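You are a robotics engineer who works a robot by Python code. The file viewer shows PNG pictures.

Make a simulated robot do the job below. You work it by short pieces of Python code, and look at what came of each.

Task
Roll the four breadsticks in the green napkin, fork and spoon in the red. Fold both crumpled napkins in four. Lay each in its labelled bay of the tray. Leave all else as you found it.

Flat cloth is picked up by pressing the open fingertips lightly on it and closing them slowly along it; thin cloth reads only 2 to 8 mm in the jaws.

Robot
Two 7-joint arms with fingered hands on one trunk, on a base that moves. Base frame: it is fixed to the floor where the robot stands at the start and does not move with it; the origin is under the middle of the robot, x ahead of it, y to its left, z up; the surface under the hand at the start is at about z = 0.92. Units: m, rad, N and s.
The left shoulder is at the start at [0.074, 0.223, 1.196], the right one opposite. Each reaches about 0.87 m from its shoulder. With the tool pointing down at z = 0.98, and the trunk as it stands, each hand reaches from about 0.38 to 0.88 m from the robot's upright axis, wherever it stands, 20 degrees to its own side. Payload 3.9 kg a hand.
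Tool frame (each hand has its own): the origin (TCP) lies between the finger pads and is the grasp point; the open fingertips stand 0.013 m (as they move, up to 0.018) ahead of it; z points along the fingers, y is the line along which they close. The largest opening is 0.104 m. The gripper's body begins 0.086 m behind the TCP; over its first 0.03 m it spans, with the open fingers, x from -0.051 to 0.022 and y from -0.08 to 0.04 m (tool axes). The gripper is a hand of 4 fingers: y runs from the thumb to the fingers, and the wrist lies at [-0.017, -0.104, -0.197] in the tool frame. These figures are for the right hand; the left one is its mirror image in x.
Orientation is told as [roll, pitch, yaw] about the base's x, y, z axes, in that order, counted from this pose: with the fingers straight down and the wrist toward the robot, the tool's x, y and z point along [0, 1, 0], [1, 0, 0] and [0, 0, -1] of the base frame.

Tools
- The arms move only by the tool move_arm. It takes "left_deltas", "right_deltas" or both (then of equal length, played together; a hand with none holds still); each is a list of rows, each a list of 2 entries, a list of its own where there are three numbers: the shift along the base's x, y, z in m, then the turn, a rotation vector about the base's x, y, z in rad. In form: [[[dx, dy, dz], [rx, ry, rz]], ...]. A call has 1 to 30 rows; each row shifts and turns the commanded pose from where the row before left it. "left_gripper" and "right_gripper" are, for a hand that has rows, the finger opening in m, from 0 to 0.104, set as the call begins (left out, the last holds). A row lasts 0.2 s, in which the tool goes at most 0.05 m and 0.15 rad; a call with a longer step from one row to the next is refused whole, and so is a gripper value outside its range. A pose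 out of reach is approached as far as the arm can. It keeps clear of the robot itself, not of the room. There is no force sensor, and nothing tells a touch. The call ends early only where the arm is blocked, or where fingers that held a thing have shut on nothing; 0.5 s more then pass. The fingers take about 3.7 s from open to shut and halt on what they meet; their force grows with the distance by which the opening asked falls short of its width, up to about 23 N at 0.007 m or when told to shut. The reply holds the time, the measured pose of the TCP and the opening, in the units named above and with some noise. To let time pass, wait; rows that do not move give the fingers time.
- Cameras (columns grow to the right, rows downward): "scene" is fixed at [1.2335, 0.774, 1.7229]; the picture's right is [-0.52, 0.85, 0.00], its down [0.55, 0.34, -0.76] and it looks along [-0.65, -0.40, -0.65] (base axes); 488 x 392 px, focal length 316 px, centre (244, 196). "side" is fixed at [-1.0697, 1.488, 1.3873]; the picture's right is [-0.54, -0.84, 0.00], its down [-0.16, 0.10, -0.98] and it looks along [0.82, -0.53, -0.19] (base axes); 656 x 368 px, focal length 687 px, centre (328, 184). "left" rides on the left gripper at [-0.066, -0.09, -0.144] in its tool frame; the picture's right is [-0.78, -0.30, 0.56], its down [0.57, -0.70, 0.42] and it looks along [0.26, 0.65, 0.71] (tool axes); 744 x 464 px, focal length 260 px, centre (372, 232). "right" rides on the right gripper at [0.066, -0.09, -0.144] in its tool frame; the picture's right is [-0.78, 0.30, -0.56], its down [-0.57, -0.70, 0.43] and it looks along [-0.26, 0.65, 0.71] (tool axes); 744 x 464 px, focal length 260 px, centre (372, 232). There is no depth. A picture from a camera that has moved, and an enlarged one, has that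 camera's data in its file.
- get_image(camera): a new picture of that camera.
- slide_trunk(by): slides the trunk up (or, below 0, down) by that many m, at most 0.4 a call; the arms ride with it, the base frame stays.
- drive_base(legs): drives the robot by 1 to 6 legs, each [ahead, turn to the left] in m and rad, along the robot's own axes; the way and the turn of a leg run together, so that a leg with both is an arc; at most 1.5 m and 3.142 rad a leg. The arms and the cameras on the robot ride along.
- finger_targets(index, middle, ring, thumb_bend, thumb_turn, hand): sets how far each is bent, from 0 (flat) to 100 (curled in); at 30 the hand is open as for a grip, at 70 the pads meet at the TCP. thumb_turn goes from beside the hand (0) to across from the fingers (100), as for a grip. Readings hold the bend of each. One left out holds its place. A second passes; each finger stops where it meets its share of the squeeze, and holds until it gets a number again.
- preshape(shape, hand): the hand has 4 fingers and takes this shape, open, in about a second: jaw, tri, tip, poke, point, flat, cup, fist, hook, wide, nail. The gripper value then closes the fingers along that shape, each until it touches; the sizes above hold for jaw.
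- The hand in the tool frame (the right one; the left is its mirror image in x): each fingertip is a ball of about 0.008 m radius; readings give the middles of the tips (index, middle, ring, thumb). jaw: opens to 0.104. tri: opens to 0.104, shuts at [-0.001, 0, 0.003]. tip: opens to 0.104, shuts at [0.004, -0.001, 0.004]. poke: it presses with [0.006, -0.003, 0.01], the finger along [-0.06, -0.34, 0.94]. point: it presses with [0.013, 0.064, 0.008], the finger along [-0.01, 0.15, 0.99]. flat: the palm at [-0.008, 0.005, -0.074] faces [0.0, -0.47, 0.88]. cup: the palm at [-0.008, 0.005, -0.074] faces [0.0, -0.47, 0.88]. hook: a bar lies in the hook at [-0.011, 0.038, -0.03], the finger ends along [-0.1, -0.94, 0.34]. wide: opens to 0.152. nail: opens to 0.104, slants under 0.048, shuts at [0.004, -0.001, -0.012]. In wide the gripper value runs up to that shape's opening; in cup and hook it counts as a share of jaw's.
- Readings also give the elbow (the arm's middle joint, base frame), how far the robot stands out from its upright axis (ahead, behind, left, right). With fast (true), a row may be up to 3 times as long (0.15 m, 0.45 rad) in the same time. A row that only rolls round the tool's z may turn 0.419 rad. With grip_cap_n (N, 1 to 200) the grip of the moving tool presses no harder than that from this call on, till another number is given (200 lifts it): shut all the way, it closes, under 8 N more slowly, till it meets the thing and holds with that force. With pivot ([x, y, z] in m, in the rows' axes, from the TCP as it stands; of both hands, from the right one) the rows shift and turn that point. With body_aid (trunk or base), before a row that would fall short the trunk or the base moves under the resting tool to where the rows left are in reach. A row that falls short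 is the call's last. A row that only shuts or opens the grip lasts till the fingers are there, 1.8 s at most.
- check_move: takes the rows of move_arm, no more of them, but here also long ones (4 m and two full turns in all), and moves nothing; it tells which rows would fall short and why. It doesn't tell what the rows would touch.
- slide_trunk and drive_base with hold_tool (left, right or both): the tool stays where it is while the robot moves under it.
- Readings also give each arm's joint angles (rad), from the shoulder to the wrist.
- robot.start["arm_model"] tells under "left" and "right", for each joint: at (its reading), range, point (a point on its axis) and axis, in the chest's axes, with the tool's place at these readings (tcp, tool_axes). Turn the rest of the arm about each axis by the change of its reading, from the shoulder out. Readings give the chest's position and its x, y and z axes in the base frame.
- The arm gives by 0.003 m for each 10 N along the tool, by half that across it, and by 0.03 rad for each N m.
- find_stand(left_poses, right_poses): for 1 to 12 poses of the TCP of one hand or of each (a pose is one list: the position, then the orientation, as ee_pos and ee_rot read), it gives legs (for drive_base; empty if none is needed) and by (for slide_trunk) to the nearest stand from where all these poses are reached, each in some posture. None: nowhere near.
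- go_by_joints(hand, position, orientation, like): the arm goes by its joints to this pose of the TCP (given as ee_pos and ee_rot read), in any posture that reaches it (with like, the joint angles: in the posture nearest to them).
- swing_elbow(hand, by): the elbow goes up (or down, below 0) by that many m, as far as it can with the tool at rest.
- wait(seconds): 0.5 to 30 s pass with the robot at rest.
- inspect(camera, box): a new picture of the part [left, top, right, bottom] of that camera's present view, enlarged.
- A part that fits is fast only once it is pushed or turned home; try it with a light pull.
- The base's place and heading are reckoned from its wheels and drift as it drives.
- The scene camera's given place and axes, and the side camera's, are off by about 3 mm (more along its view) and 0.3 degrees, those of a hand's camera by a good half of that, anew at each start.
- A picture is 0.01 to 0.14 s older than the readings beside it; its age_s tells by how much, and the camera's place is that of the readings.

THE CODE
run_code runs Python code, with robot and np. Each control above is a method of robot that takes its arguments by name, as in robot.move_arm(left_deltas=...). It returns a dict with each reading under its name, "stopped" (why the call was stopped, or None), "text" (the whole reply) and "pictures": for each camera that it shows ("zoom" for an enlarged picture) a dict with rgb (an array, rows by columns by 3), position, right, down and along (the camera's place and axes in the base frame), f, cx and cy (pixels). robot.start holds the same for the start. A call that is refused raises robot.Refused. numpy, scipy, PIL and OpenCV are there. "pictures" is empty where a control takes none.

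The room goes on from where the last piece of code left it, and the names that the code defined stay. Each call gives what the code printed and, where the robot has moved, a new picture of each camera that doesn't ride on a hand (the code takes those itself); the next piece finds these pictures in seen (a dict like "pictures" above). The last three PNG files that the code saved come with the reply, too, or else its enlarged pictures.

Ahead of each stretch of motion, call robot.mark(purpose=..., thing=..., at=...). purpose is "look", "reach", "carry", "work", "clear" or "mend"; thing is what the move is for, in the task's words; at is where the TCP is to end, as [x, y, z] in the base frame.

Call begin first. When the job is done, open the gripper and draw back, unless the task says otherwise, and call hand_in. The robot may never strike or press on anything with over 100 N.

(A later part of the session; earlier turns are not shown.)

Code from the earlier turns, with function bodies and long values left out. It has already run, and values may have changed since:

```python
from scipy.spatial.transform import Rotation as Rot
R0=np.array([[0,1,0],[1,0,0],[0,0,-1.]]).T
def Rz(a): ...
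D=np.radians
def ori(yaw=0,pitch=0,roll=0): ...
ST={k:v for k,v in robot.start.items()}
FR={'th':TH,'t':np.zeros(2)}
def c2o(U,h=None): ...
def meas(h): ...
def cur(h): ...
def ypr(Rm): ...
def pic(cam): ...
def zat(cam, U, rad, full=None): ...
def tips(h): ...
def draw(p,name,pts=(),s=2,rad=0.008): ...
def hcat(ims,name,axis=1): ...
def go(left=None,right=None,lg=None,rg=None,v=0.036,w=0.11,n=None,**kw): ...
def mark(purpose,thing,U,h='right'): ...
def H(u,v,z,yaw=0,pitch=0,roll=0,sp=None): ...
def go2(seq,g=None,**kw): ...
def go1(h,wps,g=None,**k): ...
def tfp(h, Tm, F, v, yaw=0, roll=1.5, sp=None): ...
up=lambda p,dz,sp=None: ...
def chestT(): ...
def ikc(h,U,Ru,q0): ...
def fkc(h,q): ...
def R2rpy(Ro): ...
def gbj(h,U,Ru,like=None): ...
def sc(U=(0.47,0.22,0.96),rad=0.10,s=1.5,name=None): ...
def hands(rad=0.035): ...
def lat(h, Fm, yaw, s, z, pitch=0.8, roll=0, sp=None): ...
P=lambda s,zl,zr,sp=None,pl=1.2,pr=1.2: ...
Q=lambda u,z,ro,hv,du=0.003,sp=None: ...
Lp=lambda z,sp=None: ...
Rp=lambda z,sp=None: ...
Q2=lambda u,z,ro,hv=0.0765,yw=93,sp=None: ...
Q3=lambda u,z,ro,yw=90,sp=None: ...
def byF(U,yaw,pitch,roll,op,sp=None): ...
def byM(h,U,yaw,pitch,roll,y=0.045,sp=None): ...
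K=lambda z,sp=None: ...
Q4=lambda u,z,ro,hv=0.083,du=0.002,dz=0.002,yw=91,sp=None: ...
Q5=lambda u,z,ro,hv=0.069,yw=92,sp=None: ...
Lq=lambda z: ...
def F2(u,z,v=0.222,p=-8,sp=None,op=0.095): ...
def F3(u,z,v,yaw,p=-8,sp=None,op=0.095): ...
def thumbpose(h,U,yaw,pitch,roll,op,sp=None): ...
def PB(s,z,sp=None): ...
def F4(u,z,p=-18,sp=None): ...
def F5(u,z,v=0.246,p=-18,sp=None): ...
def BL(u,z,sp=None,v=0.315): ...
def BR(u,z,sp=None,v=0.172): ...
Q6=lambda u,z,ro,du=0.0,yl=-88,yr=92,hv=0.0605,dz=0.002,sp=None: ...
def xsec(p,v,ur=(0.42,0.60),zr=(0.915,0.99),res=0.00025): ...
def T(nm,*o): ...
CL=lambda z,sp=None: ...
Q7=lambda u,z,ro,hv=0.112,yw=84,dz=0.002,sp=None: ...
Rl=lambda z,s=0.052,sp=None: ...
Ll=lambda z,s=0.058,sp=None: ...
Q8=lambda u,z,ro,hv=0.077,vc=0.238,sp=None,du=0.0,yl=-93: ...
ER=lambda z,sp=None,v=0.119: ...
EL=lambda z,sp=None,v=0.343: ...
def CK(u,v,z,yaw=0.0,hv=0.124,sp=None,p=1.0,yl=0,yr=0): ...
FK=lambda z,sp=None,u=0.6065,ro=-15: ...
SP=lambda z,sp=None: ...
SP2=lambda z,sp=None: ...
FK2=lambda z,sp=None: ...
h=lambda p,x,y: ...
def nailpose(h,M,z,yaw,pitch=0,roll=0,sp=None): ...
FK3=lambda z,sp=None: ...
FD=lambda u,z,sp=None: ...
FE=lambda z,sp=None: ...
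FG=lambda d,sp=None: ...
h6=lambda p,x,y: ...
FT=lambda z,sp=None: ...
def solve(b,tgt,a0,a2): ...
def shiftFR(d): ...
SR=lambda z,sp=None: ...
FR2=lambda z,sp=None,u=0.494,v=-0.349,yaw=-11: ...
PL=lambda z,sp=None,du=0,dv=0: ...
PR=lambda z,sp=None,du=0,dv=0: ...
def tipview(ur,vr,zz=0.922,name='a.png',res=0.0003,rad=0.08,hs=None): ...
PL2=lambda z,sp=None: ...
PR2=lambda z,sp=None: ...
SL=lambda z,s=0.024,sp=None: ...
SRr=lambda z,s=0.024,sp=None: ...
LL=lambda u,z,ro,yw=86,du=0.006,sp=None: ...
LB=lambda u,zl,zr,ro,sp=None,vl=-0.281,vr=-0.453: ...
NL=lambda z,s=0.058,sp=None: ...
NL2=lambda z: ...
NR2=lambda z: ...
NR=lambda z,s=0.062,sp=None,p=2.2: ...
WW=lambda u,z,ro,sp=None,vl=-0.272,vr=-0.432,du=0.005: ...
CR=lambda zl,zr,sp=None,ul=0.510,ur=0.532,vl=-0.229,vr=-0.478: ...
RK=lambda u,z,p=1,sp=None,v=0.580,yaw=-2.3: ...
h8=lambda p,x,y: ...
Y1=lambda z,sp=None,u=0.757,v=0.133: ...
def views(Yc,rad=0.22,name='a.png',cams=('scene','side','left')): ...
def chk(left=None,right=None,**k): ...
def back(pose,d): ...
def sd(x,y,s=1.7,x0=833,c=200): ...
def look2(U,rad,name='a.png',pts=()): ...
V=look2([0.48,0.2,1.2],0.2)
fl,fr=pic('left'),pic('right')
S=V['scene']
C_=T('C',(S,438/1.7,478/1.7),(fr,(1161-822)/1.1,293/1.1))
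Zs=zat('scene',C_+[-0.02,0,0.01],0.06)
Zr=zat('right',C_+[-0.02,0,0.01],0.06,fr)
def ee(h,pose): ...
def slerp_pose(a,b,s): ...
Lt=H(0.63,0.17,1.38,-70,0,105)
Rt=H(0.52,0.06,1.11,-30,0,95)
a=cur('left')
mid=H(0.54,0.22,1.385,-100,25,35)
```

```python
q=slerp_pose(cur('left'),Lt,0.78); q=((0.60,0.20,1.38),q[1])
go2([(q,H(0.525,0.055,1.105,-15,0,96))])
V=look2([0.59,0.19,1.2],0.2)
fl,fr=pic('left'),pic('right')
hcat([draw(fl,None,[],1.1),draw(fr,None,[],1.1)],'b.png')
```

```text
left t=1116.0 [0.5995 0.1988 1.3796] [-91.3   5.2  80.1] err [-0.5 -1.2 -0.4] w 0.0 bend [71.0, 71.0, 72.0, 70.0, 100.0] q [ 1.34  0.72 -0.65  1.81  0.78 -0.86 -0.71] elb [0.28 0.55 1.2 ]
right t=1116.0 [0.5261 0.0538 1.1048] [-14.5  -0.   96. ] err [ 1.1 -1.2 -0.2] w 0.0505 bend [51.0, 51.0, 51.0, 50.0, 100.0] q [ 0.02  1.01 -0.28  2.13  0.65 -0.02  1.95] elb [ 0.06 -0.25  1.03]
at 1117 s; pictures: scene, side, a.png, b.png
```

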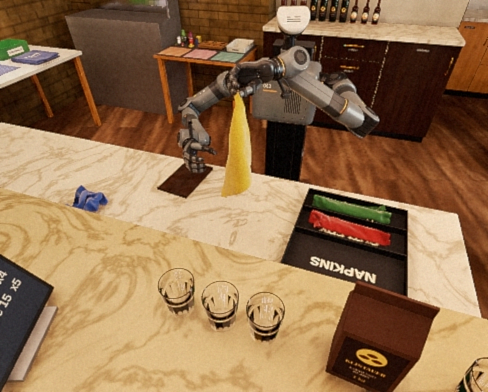

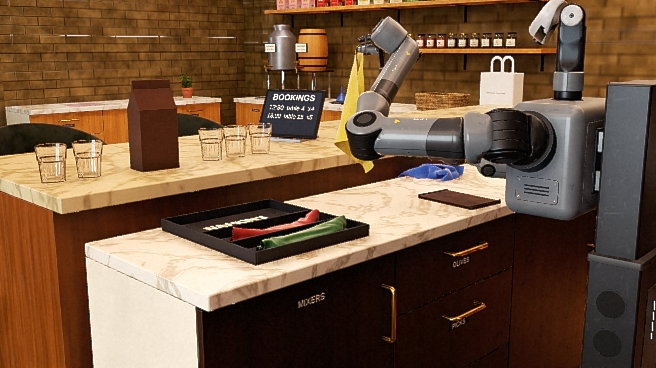

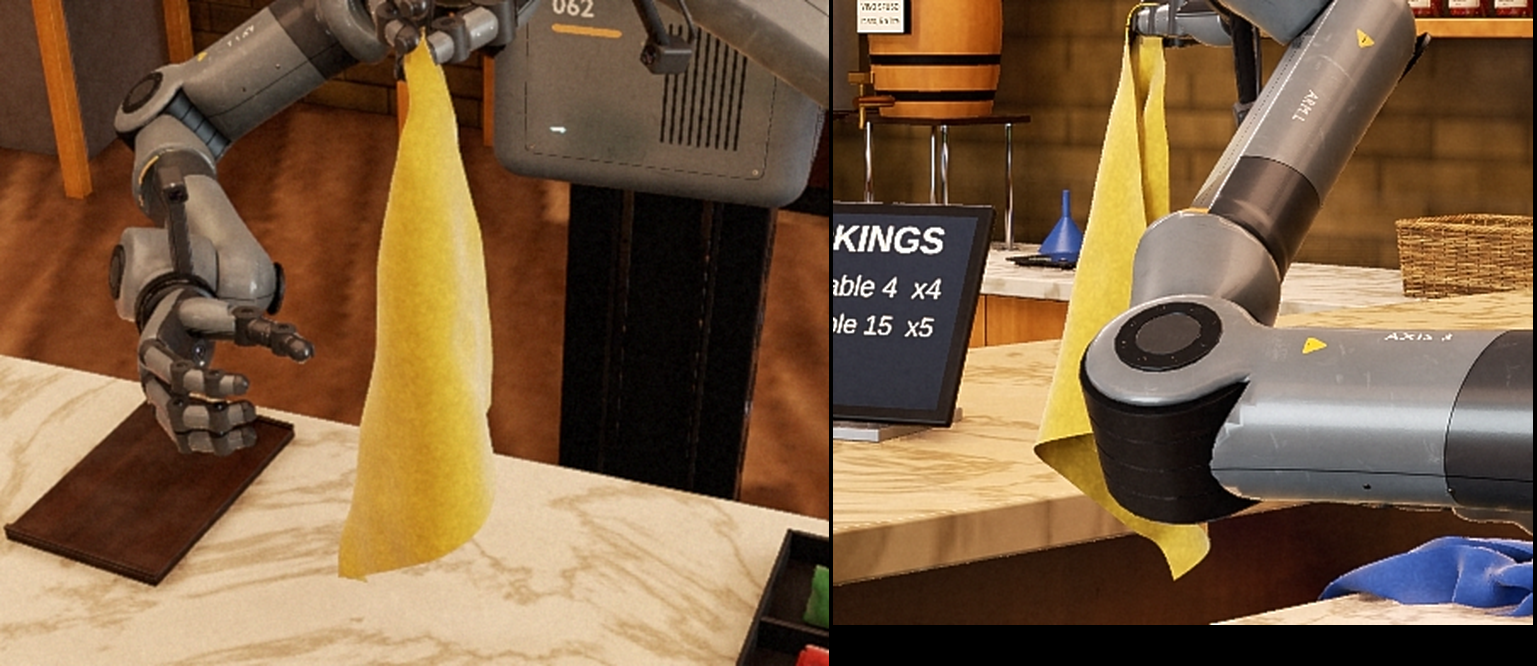

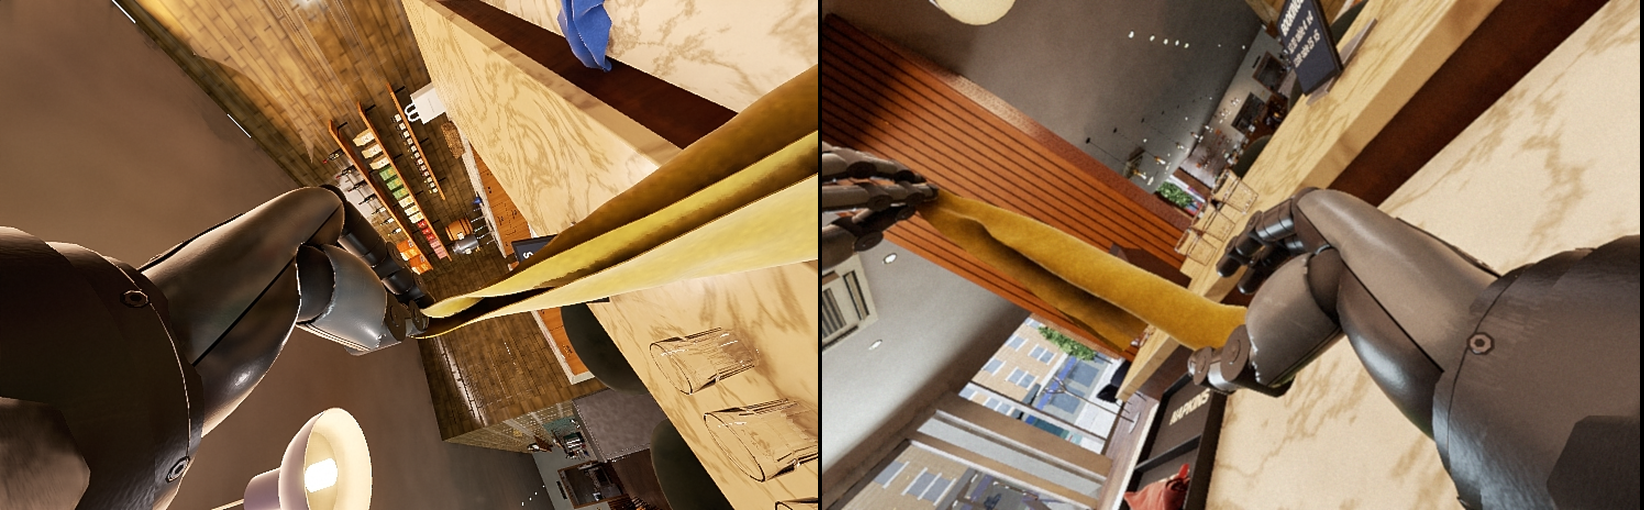

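```python
Zr=zat('right',[0.57,0.23,1.15],0.09,fr); draw(Zr,'a.png',[],2)
Zl=zat('left',[0.59,0.21,1.3],0.06,fl); draw(Zl,'b.png',[],1.3)
```

```text
at 1118 s; pictures: a.png, b.png
```

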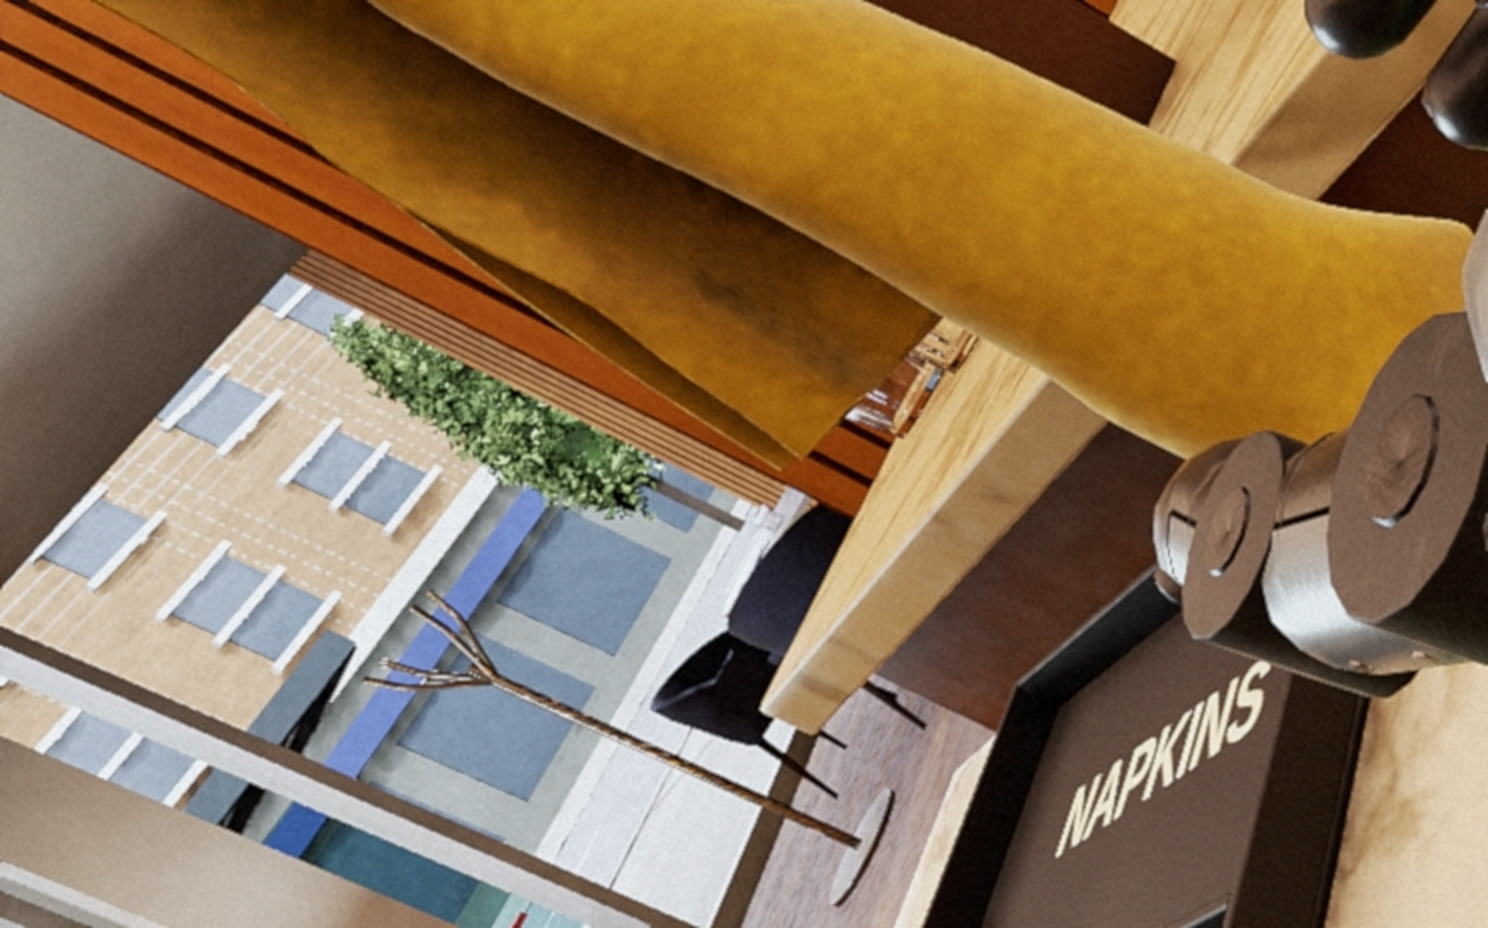

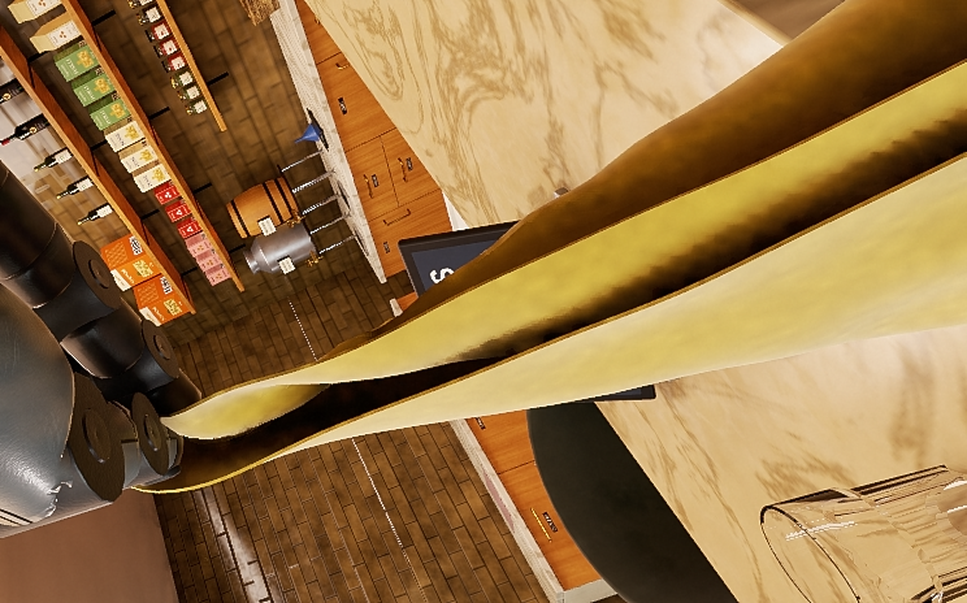

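```python
Lt=H(0.63,0.17,1.38,-62,0,128); Rt=H(0.52,0.07,1.11,-35,0,96)
print(chk([Lt],[Rt]).split('\n')[0])
go2([(Lt,Rt)])
V=look2([0.61,0.17,1.2],0.2)
fl,fr=pic('left'),pic('right')
Zr=zat('right',[0.58,0.17,1.15],0.11,fr)
hcat([draw(fl,None,[],1.1),draw(Zr,None,[],1.1)],'b.png')
```

```text
every row is in reach
left t=1120.2 [0.6302 0.1693 1.3798] [-62.3   0.1 127.9] err [ 0.2 -0.7 -0.2] w 0.0 bend [71.0, 71.0, 72.0, 70.0, 100.0] q [ 1.25  0.39 -0.88  1.4  -0.8  -0.76 -0.31] elb [0.29 0.47 1.14]
right t=1120.2 [0.5211 0.0688 1.1103] [-35.1  -0.   95.9] err [ 1.1 -1.2  0.3] w 0.0505 bend [51.0, 51.0, 51.0, 50.0, 100.0] q [-0.08  0.29 -0.21  2.26  0.05 -0.47  1.86] elb [ 0.02 -0.09  0.91]
at 1121 s; pictures: scene, side, a.png, b.png
```

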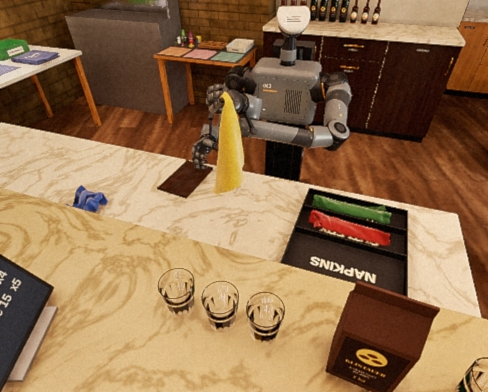

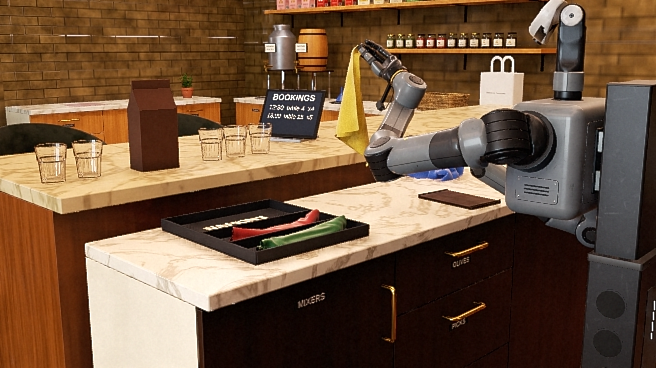

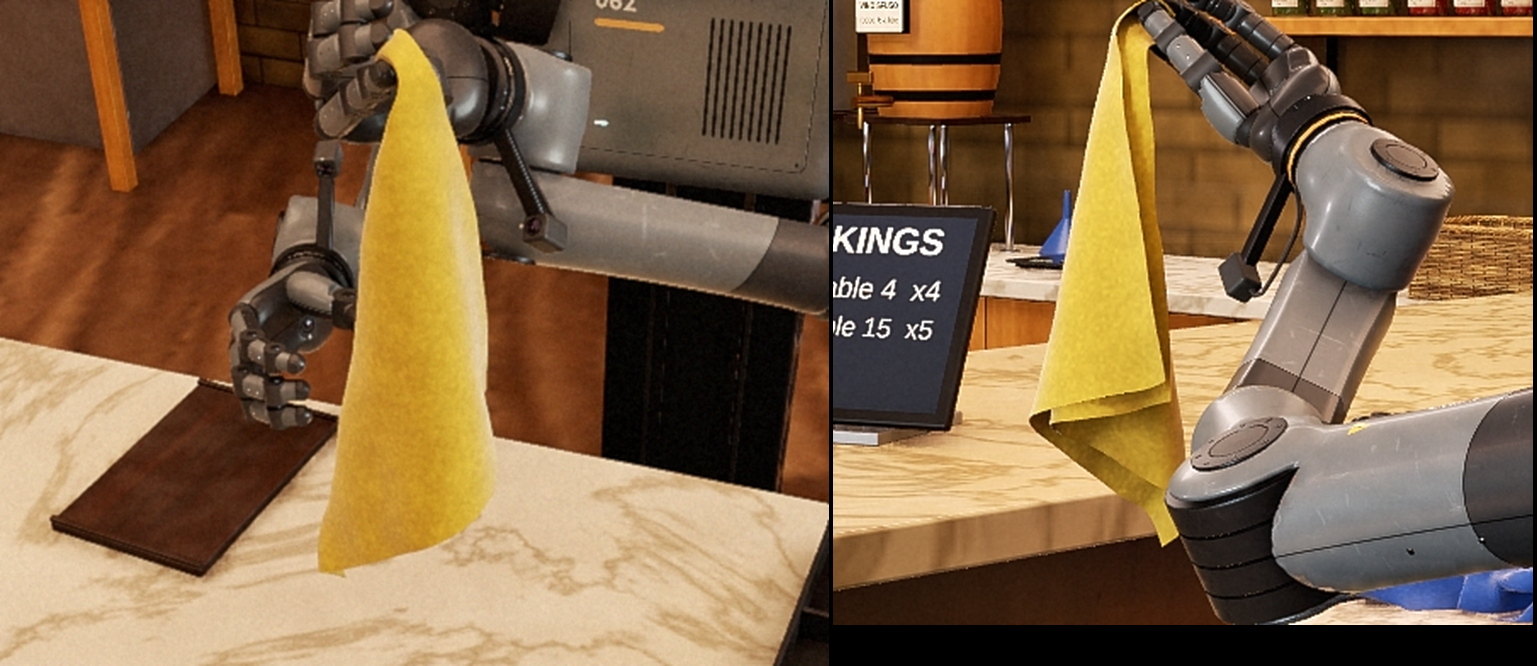

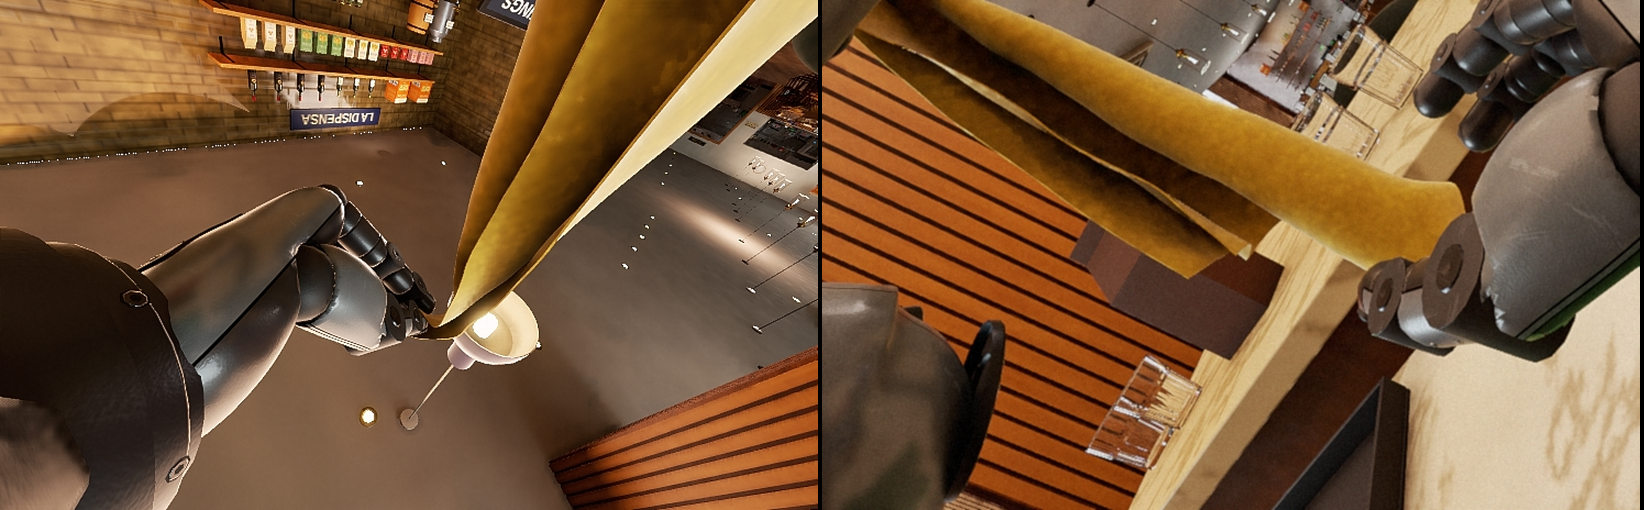

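```python
E=V['side']
C_=T('C',(E,*sd(1165,386)),(Zr,(1188-822)/1.1,278/1.1))
B_=T('B',(E,*sd(1170,402)),(Zr,(1247-822)/1.1,259/1.1))
Ze=zat('side',B_+[0.03,0,0],0.06); Zr2=zat('right',B_+[0.0,0,-0.005],0.06)
hcat([draw(Ze,None,[],1.4),draw(Zr2,None,[],1.2)],'a.png')
print(np.round(Zr2['position'],3))
```

```text
C [0.5978 0.2063 1.1582] [1.8 1.8]
B [0.6081 0.1897 1.1424] [1.5 1.5]
[ 0.362 -0.002  1.162]
at 1123 s; pictures: a.png
```

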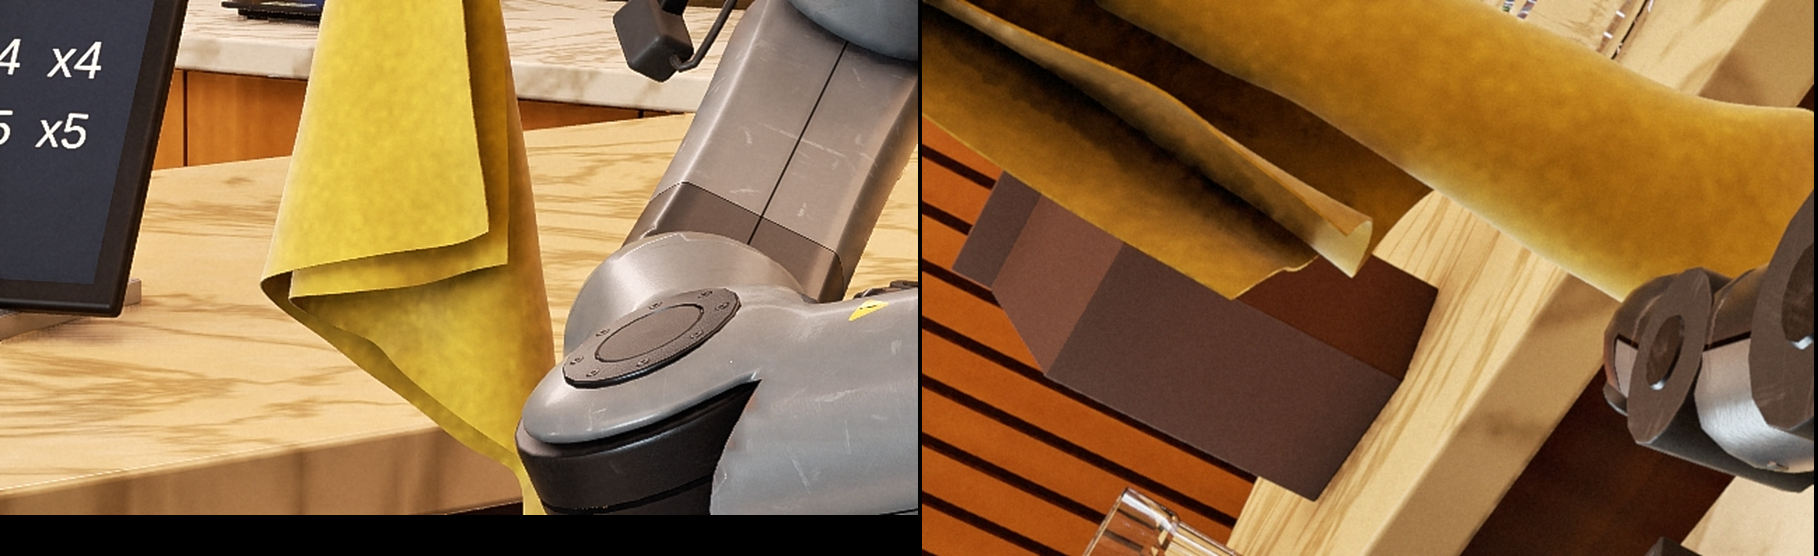

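```python
B_=T('B',(Ze,508/1.4,263/1.4),(Zr2,(1372-922)/1.2,218/1.2))
T('Bfold',(Ze,292/1.4,297/1.4),(Zr2,(1353-922)/1.2,277/1.2))
C_=T('C',(Ze,489/1.4,233/1.4),(Zr2,(1232-922)/1.2,299/1.2))
T('A',(V['scene'],342/1.7,577/1.7),(V['side'],*sd(1163,546)))
for yaw,roll in [(-45,105),(-45,115),(-55,110),(-55,120),(-65,120)]:
    G=H(B_[0]+0.008,B_[1]+0.006,B_[2]+0.008,yaw,0,roll)
    print(yaw,roll,np.round(np.array(G[0])+G[1]@[-0.017,-0.104,-0.197],3),chk(None,[back(G,0.05),G]).split('\n')[0][:200])
```

```text
B [0.6195 0.1843 1.1425] [0.5 0.5]
Bfold [0.6708 0.2407 1.1326] [2.2 2.2]
C [0.6064 0.2089 1.1577] [1.9 1.9]
A [0.6619 0.1336 1.0384] [1.5 1.5]
-45 105 [0.423 0.132 1.083] every row is in reach
-45 115 [0.433 0.143 1.052] right hand would fall short: row 3, 4 (row 3: the arm would meet the robot's body; short by 0.022 m and 0.052 rad; another posture of the arm reaches the last pose; with body_aid the robot looks for a
-55 110 [0.421 0.173 1.067] right hand would fall short: row 4, 5 (row 4: the arm would meet the robot's body; short by 0.021 m and 0.052 rad; another posture of the arm reaches the last pose; with body_aid the robot looks for a
-55 120 [0.435 0.183 1.037] right hand would fall short: row 3, 4, 5, 6, 7 (row 3: the arm would meet the robot's body; short by 0.021 m and 0.122 rad; another posture of the arm reaches the last pose; with body_aid the robot lo
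-65 120 [0.437 0.216 1.037] right hand would fall short: row 3, 4, 5, 6, 7 (row 3: the arm would meet the robot's body; short by 0.018 m and 0.122 rad; another posture of the arm reaches the last pose; with body_aid the robot lo
at 1123 s; pictures: scene, side
```

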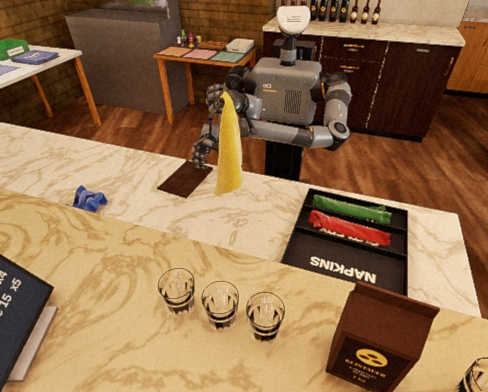

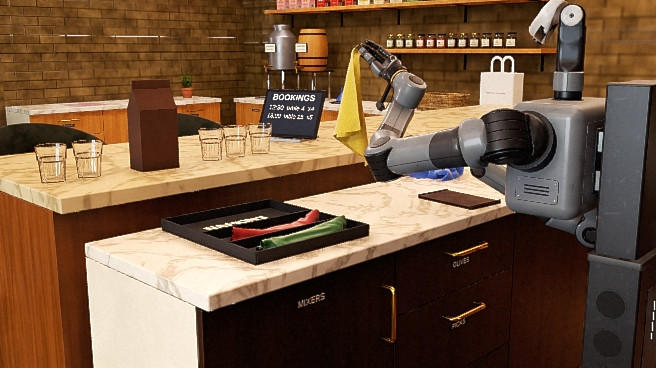

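```python
def grasp_at(B,yaw,roll,depth=0.012,upz=0.011,side=0.0,pitch=0):
    Rm=ori(yaw,pitch,roll); zh=Rm[:,2].copy(); zh[2]=0; zh/=np.linalg.norm(zh)
    P=np.array(B)+zh*depth+[0,0,upz]+Rm[:,1]*side-Rm[:,2]*0.0035
    return (tuple(P),Rm)
G=grasp_at(B_,-43,104,side=-0.003); print(np.round(G[0],4))
mark('reach','yellow napkin second corner',G[0],'right')
go(None,[back(G,0.04)],rg=0.016,n=7)
fr=pic('right'); Zr2=zat('right',B_,0.05,fr); Ze=zat('side',B_+[0.02,0,0],0.06)
hcat([draw(Ze,None,[B_],1.4,0.003),draw(Zr2,None,[B_,C_]+list(tips('right')),1.2,0.003)],'a.png')
```

```text
[0.6232 0.1927 1.1527]
right t=1125.2 [0.5977 0.1629 1.143 ] [-42.7  -0.1 103.8] err [ 1.  -1.4 -0. ] w 0.016 bend [66.0, 65.0, 64.0, 65.0, 100.0] q [ 0.2  -0.13 -0.27  1.84 -0.66 -0.35  2.24] elb [0.09 0.04 0.92]
at 1125 s; pictures: scene, side, a.png
```

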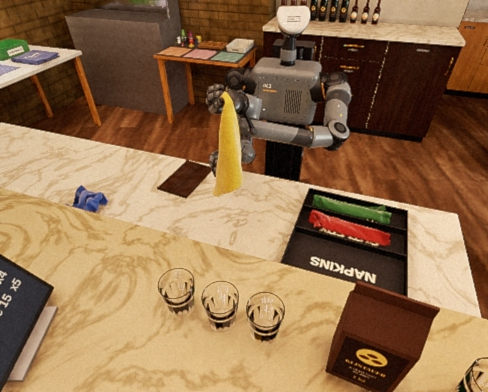

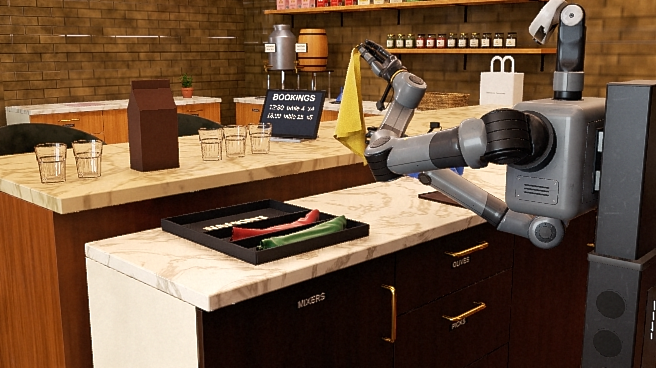

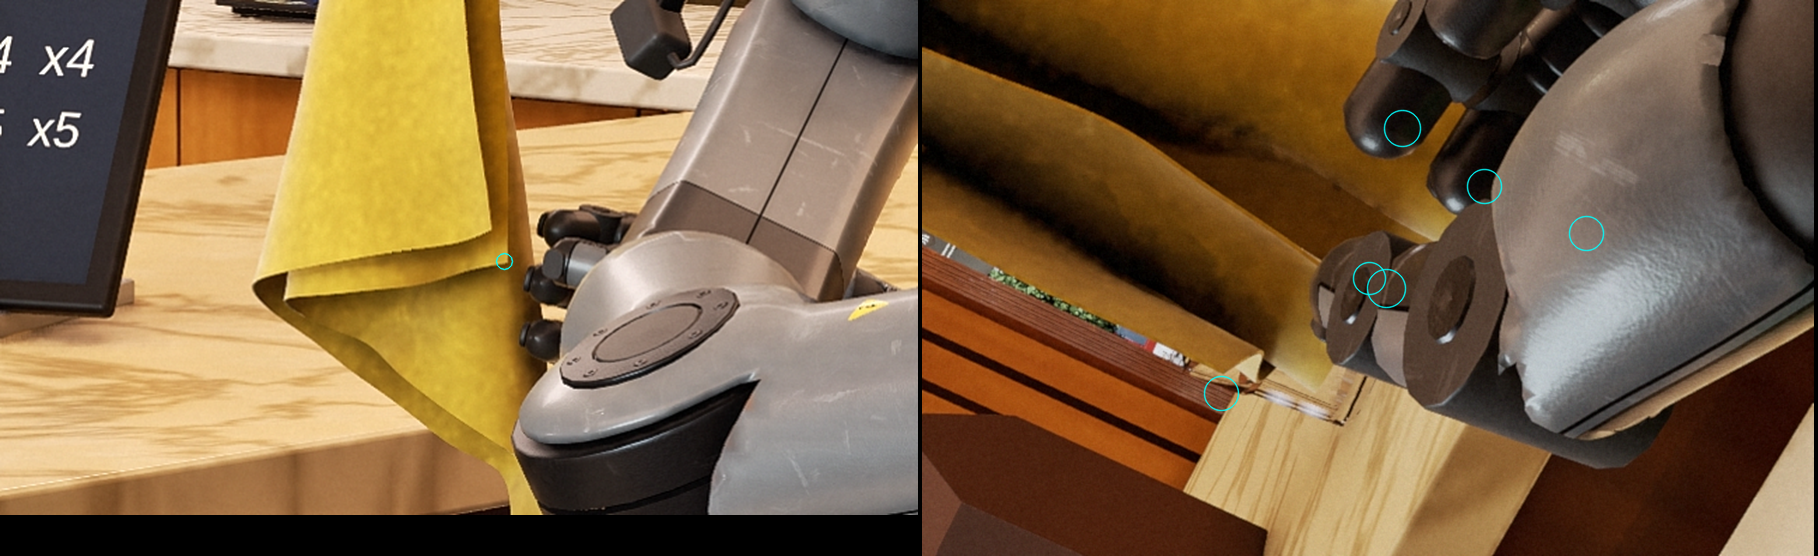

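```python
Lt=H(0.634,0.174,1.38,-40,0,132); Rp=back(grasp_at(B_,-45,104,upz=0.008,side=-0.003),0.04)
print(chk([Lt],[Rp]).split('\n')[0])
go2([(Lt,Rp)],n=6) if False else go([Lt],[Rp],n=6)
fr=pic('right'); Zr2=zat('right',B_,0.05,fr); Ze=zat('side',B_+[0.02,0,0],0.06)
hcat([draw(Ze,None,[B_],1.4,0.003),draw(Zr2,None,[B_]+list(tips('right')),1.2,0.003)],'a.png')
```

```text
every row is in reach
left t=1127.5 [0.6342 0.1729 1.3797] [-39.9   0.1 131.8] err [ 0.2 -1.1 -0.3] w 0.0 bend [71.0, 71.0, 72.0, 70.0, 100.0] q [ 1.36  0.21 -0.94  1.12 -0.89 -1.08 -0.42] elb [0.3  0.41 1.16]
right t=1127.5 [0.5977 0.1634 1.14  ] [-45.1  -0.2 103.8] err [ 1.7 -1.7 -0. ] w 0.0165 bend [64.0, 64.0, 64.0, 64.0, 100.0] q [ 0.21 -0.07 -0.3   1.8  -0.87 -0.37  2.5 ] elb [0.1  0.03 0.92]
at 1128 s; pictures: scene, side, a.png
```

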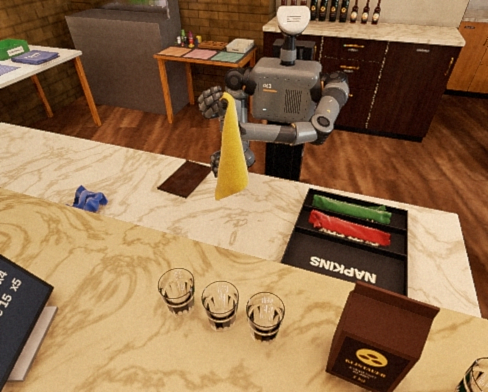

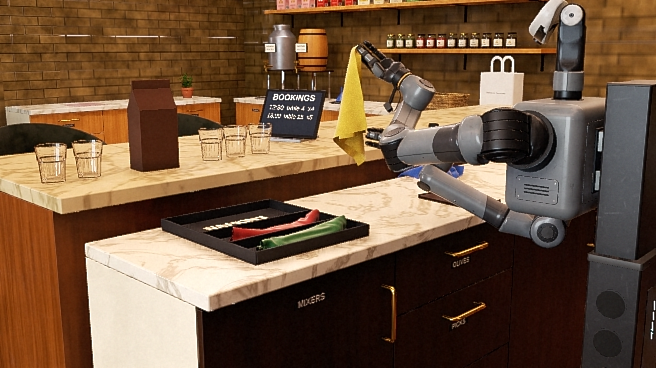

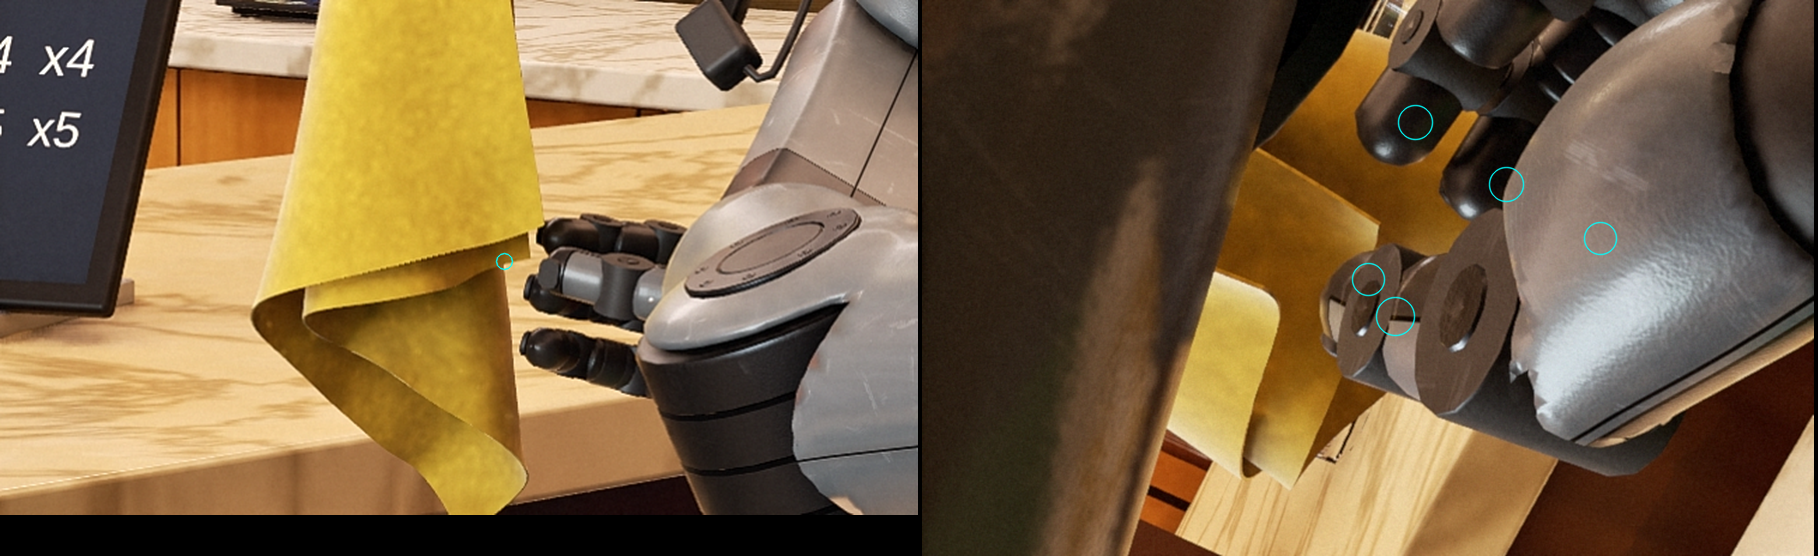

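```python
Zr2=zat('right',B_,0.05); Ze=zat('side',B_+[0.02,0,0],0.06)
hcat([draw(Ze,None,[],1.4),draw(Zr2,None,[],1.2)],'a.png')
B2=T('B',(Ze,529/1.4,258/1.4),(Zr2,(1379-922)/1.2,222/1.2))
C2=T('C',(Ze,543/1.4,222/1.4),(Zr2,(1279-922)/1.2,300/1.2))
T('Bfold',(Ze,303/1.4,310/1.4),(Zr2,(1290-922)/1.2,488/1.2))
p,Rm=meas('right'); print('in tool',np.round((B2-p)@Rm*1000,1),np.round((C2-p)@Rm*1000,1))
G=grasp_at(B2,-45,104,depth=0.012,upz=0.008,side=0.0); print(np.round(G[0],4),chk(None,[G]).split('\n')[0])
```

```text
B [0.6175 0.1738 1.1444] [1.3 1.3]
C [0.5992 0.187  1.1575] [0.8 0.8]
Bfold [0.6566 0.2471 1.1292] [1.4 1.4]
in tool [-0.8  6.6 21.8] [ 12.6 -15.7  21.4]
[0.6236 0.1799 1.1515] right hand would fall short: row 1 (row 1: the arm would meet the other arm; short by 0.007 m and 0.0 rad; the last pose is in reach with the trunk moved by 0.05 m; with body_aid the robot looks for a place from which the rows are in reach)
at 1128 s; pictures: scene, side, a.png
```

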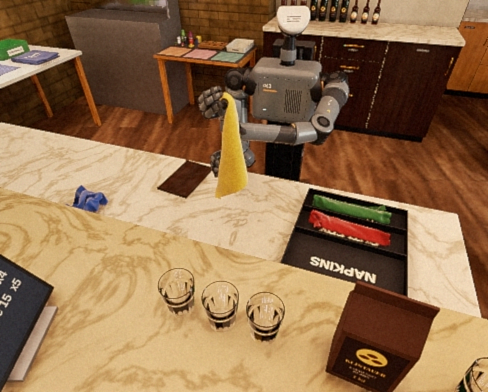

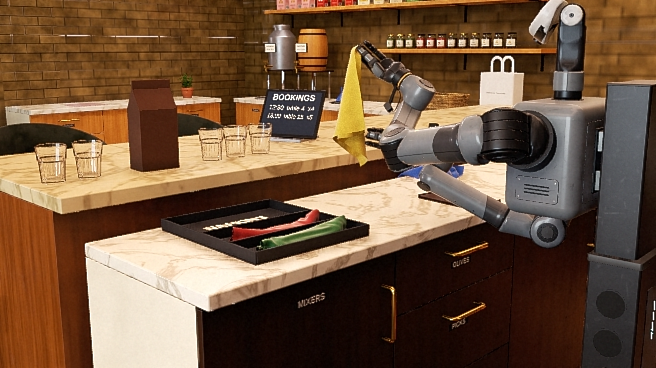

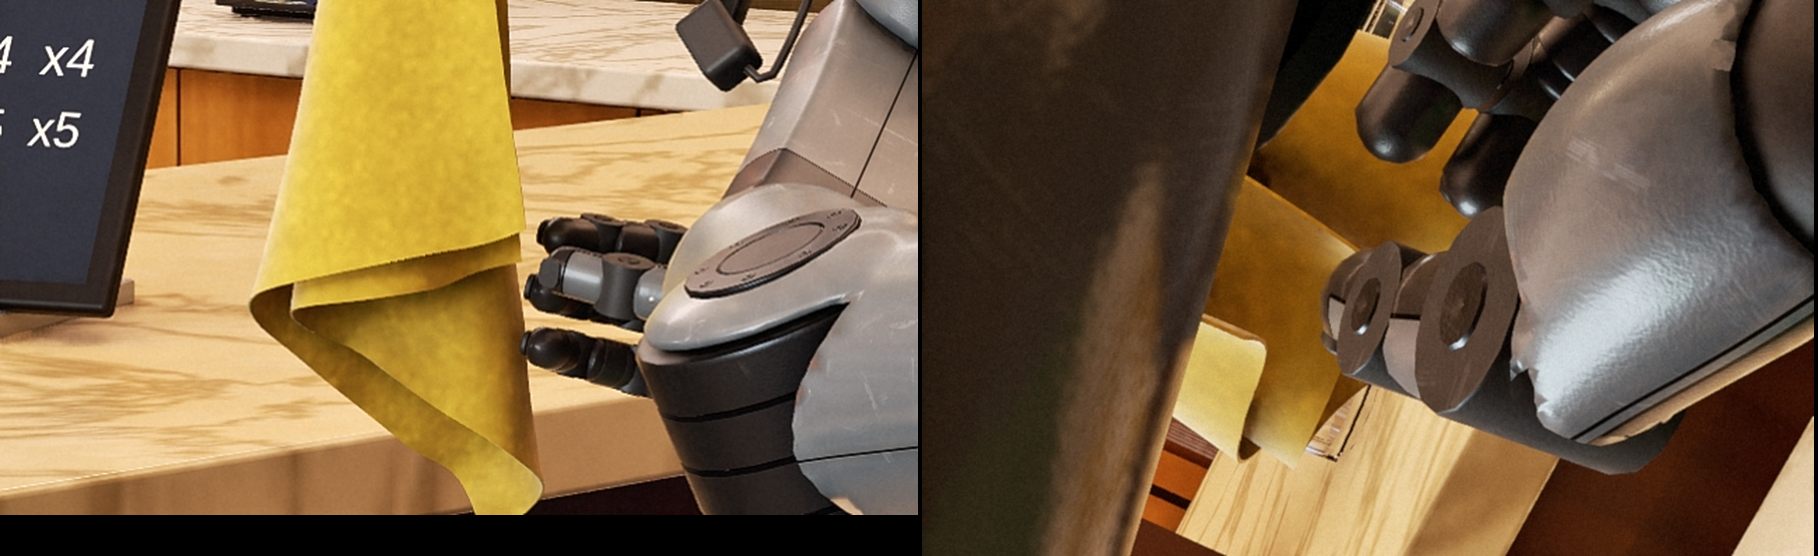

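```python
B2=T('B',(Ze,521/1.4,262/1.4),(Zr2,(1368-922)/1.2,256/1.2))
C2=T('C',(Ze,525/1.4,231/1.4),(Zr2,(1266-922)/1.2,345/1.2))
p,Rm=meas('right'); print('in tool',np.round((B2-p)@Rm*1000,1),np.round((C2-p)@Rm*1000,1))
for yaw,roll in [(-45,110),(-40,110),(-40,114),(-45,114),(-35,112)]:
    G=grasp_at(B2,yaw,roll,depth=0.012,upz=0.008,side=0.0); print(yaw,roll,np.round(G[0],4),chk(None,[G]).split('\n')[0][:160])
```

```text
B [0.6159 0.1797 1.1435] [1.2 1.2]
C [0.6002 0.1952 1.1554] [0.3 0.3]
in tool [-2.4  1.3 24.6] [  9.1 -20.8  27.2]
-45 110 [0.6221 0.1859 1.1503] right hand would fall short: row 1 (row 1: the arm would meet the robot's body; short by 0.023 m and 0.07 rad; another posture of the arm reaches the last pose;
-40 110 [0.6215 0.1864 1.1503] every row is in reach
-40 114 [0.6216 0.1865 1.1501] right hand would fall short: row 1, 2 (row 1: the arm would meet the robot's body; short by 0.006 m and 0.035 rad; another posture of the arm reaches the last p
-45 114 [0.6221 0.186  1.1501] right hand would fall short: row 2 (row 2: the arm would meet the robot's body; short by 0.015 m and 0.07 rad; another posture of the arm reaches the last pose;
-35 112 [0.6209 0.1869 1.1502] every row is in reach
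at 1128 s; pictures: scene, side
```

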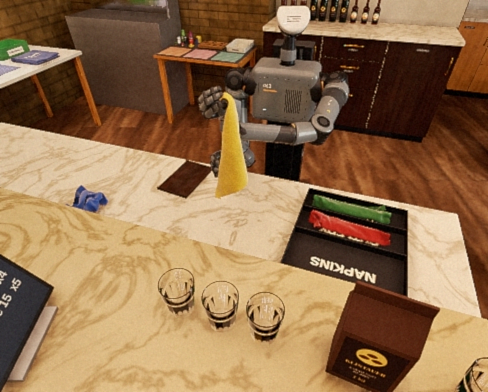

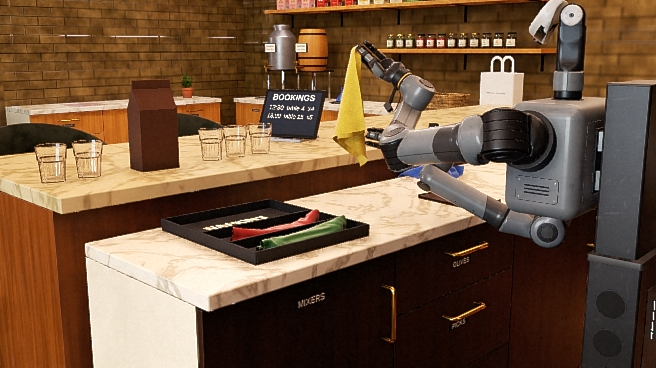

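```python
G=grasp_at(B2,-40,110,depth=0.013,upz=0.009,side=0.002)
go(None,[G],n=4)
Zr2=zat('right',B2,0.05); Ze=zat('side',B2+[0.02,0,0],0.06)
hcat([draw(Ze,None,[],1.4),draw(Zr2,None,[],1.2)],'a.png')
```

```text
right t=1129.6 [0.625  0.185  1.1516] [-40.    0.1 109.7] err [ 1.3 -0.9  0.3] w 0.0165 bend [64.0, 64.0, 64.0, 64.0, 100.0] q [ 0.32 -0.13 -0.19  1.62 -1.07 -0.16  2.75] elb [0.12 0.05 0.93]
at 1130 s; pictures: scene, side, a.png
```

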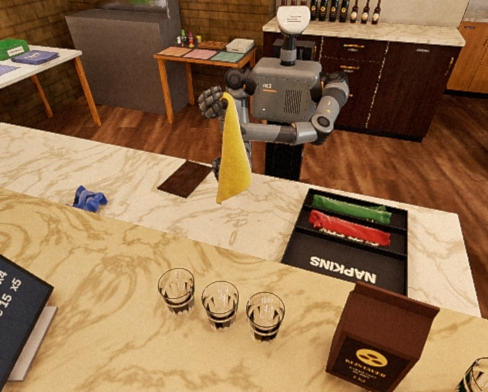

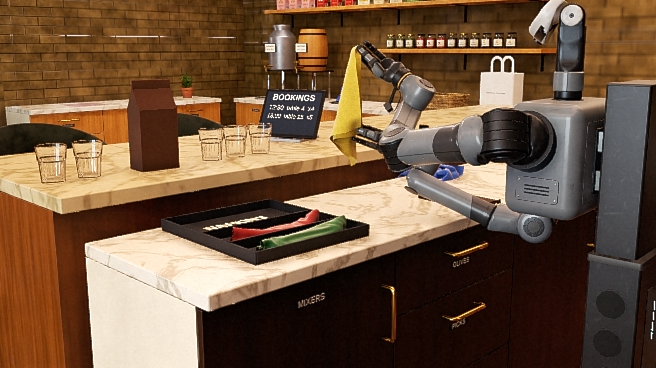

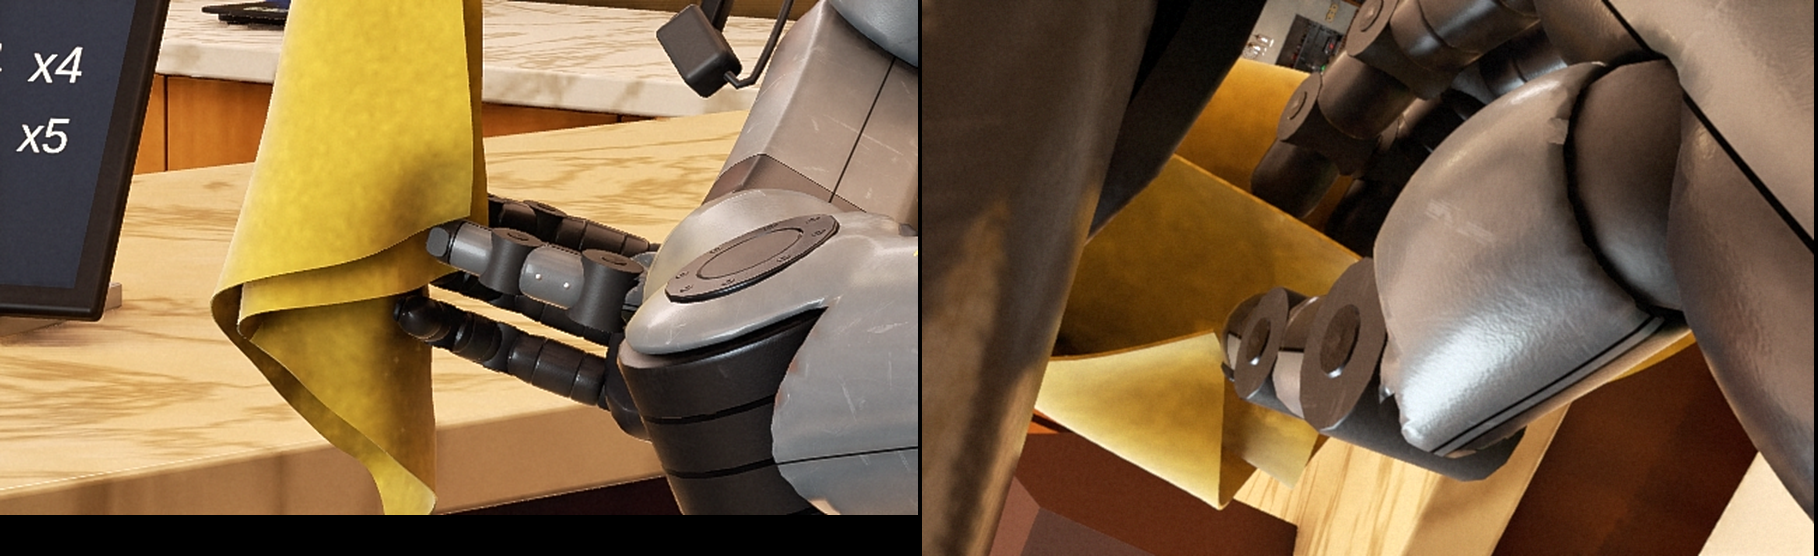

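```python
go1('right',[up(cur('right'),-0.001)],0.0,n=5,grip_cap_n=20)
if ST['right_grip_width']>0.004: go(None,None,rg=0.0,n=1)
Zr2=zat('right',B2,0.05); Ze=zat('side',B2+[0.02,0,0],0.06)
hcat([draw(Ze,None,[],1.4),draw(Zr2,None,[],1.2)],'a.png')
```

```text
right t=1133.3 [0.6245 0.1845 1.1509] [-40.    0.1 109.8] err [ 0.8 -1.4  0.6] w 0.0 bend [70.0, 71.0, 72.0, 70.0, 100.0] q [ 0.32 -0.05 -0.23  1.61 -1.18 -0.19  2.94] elb [0.13 0.02 0.93]
at 1134 s; pictures: scene, side, a.png
```

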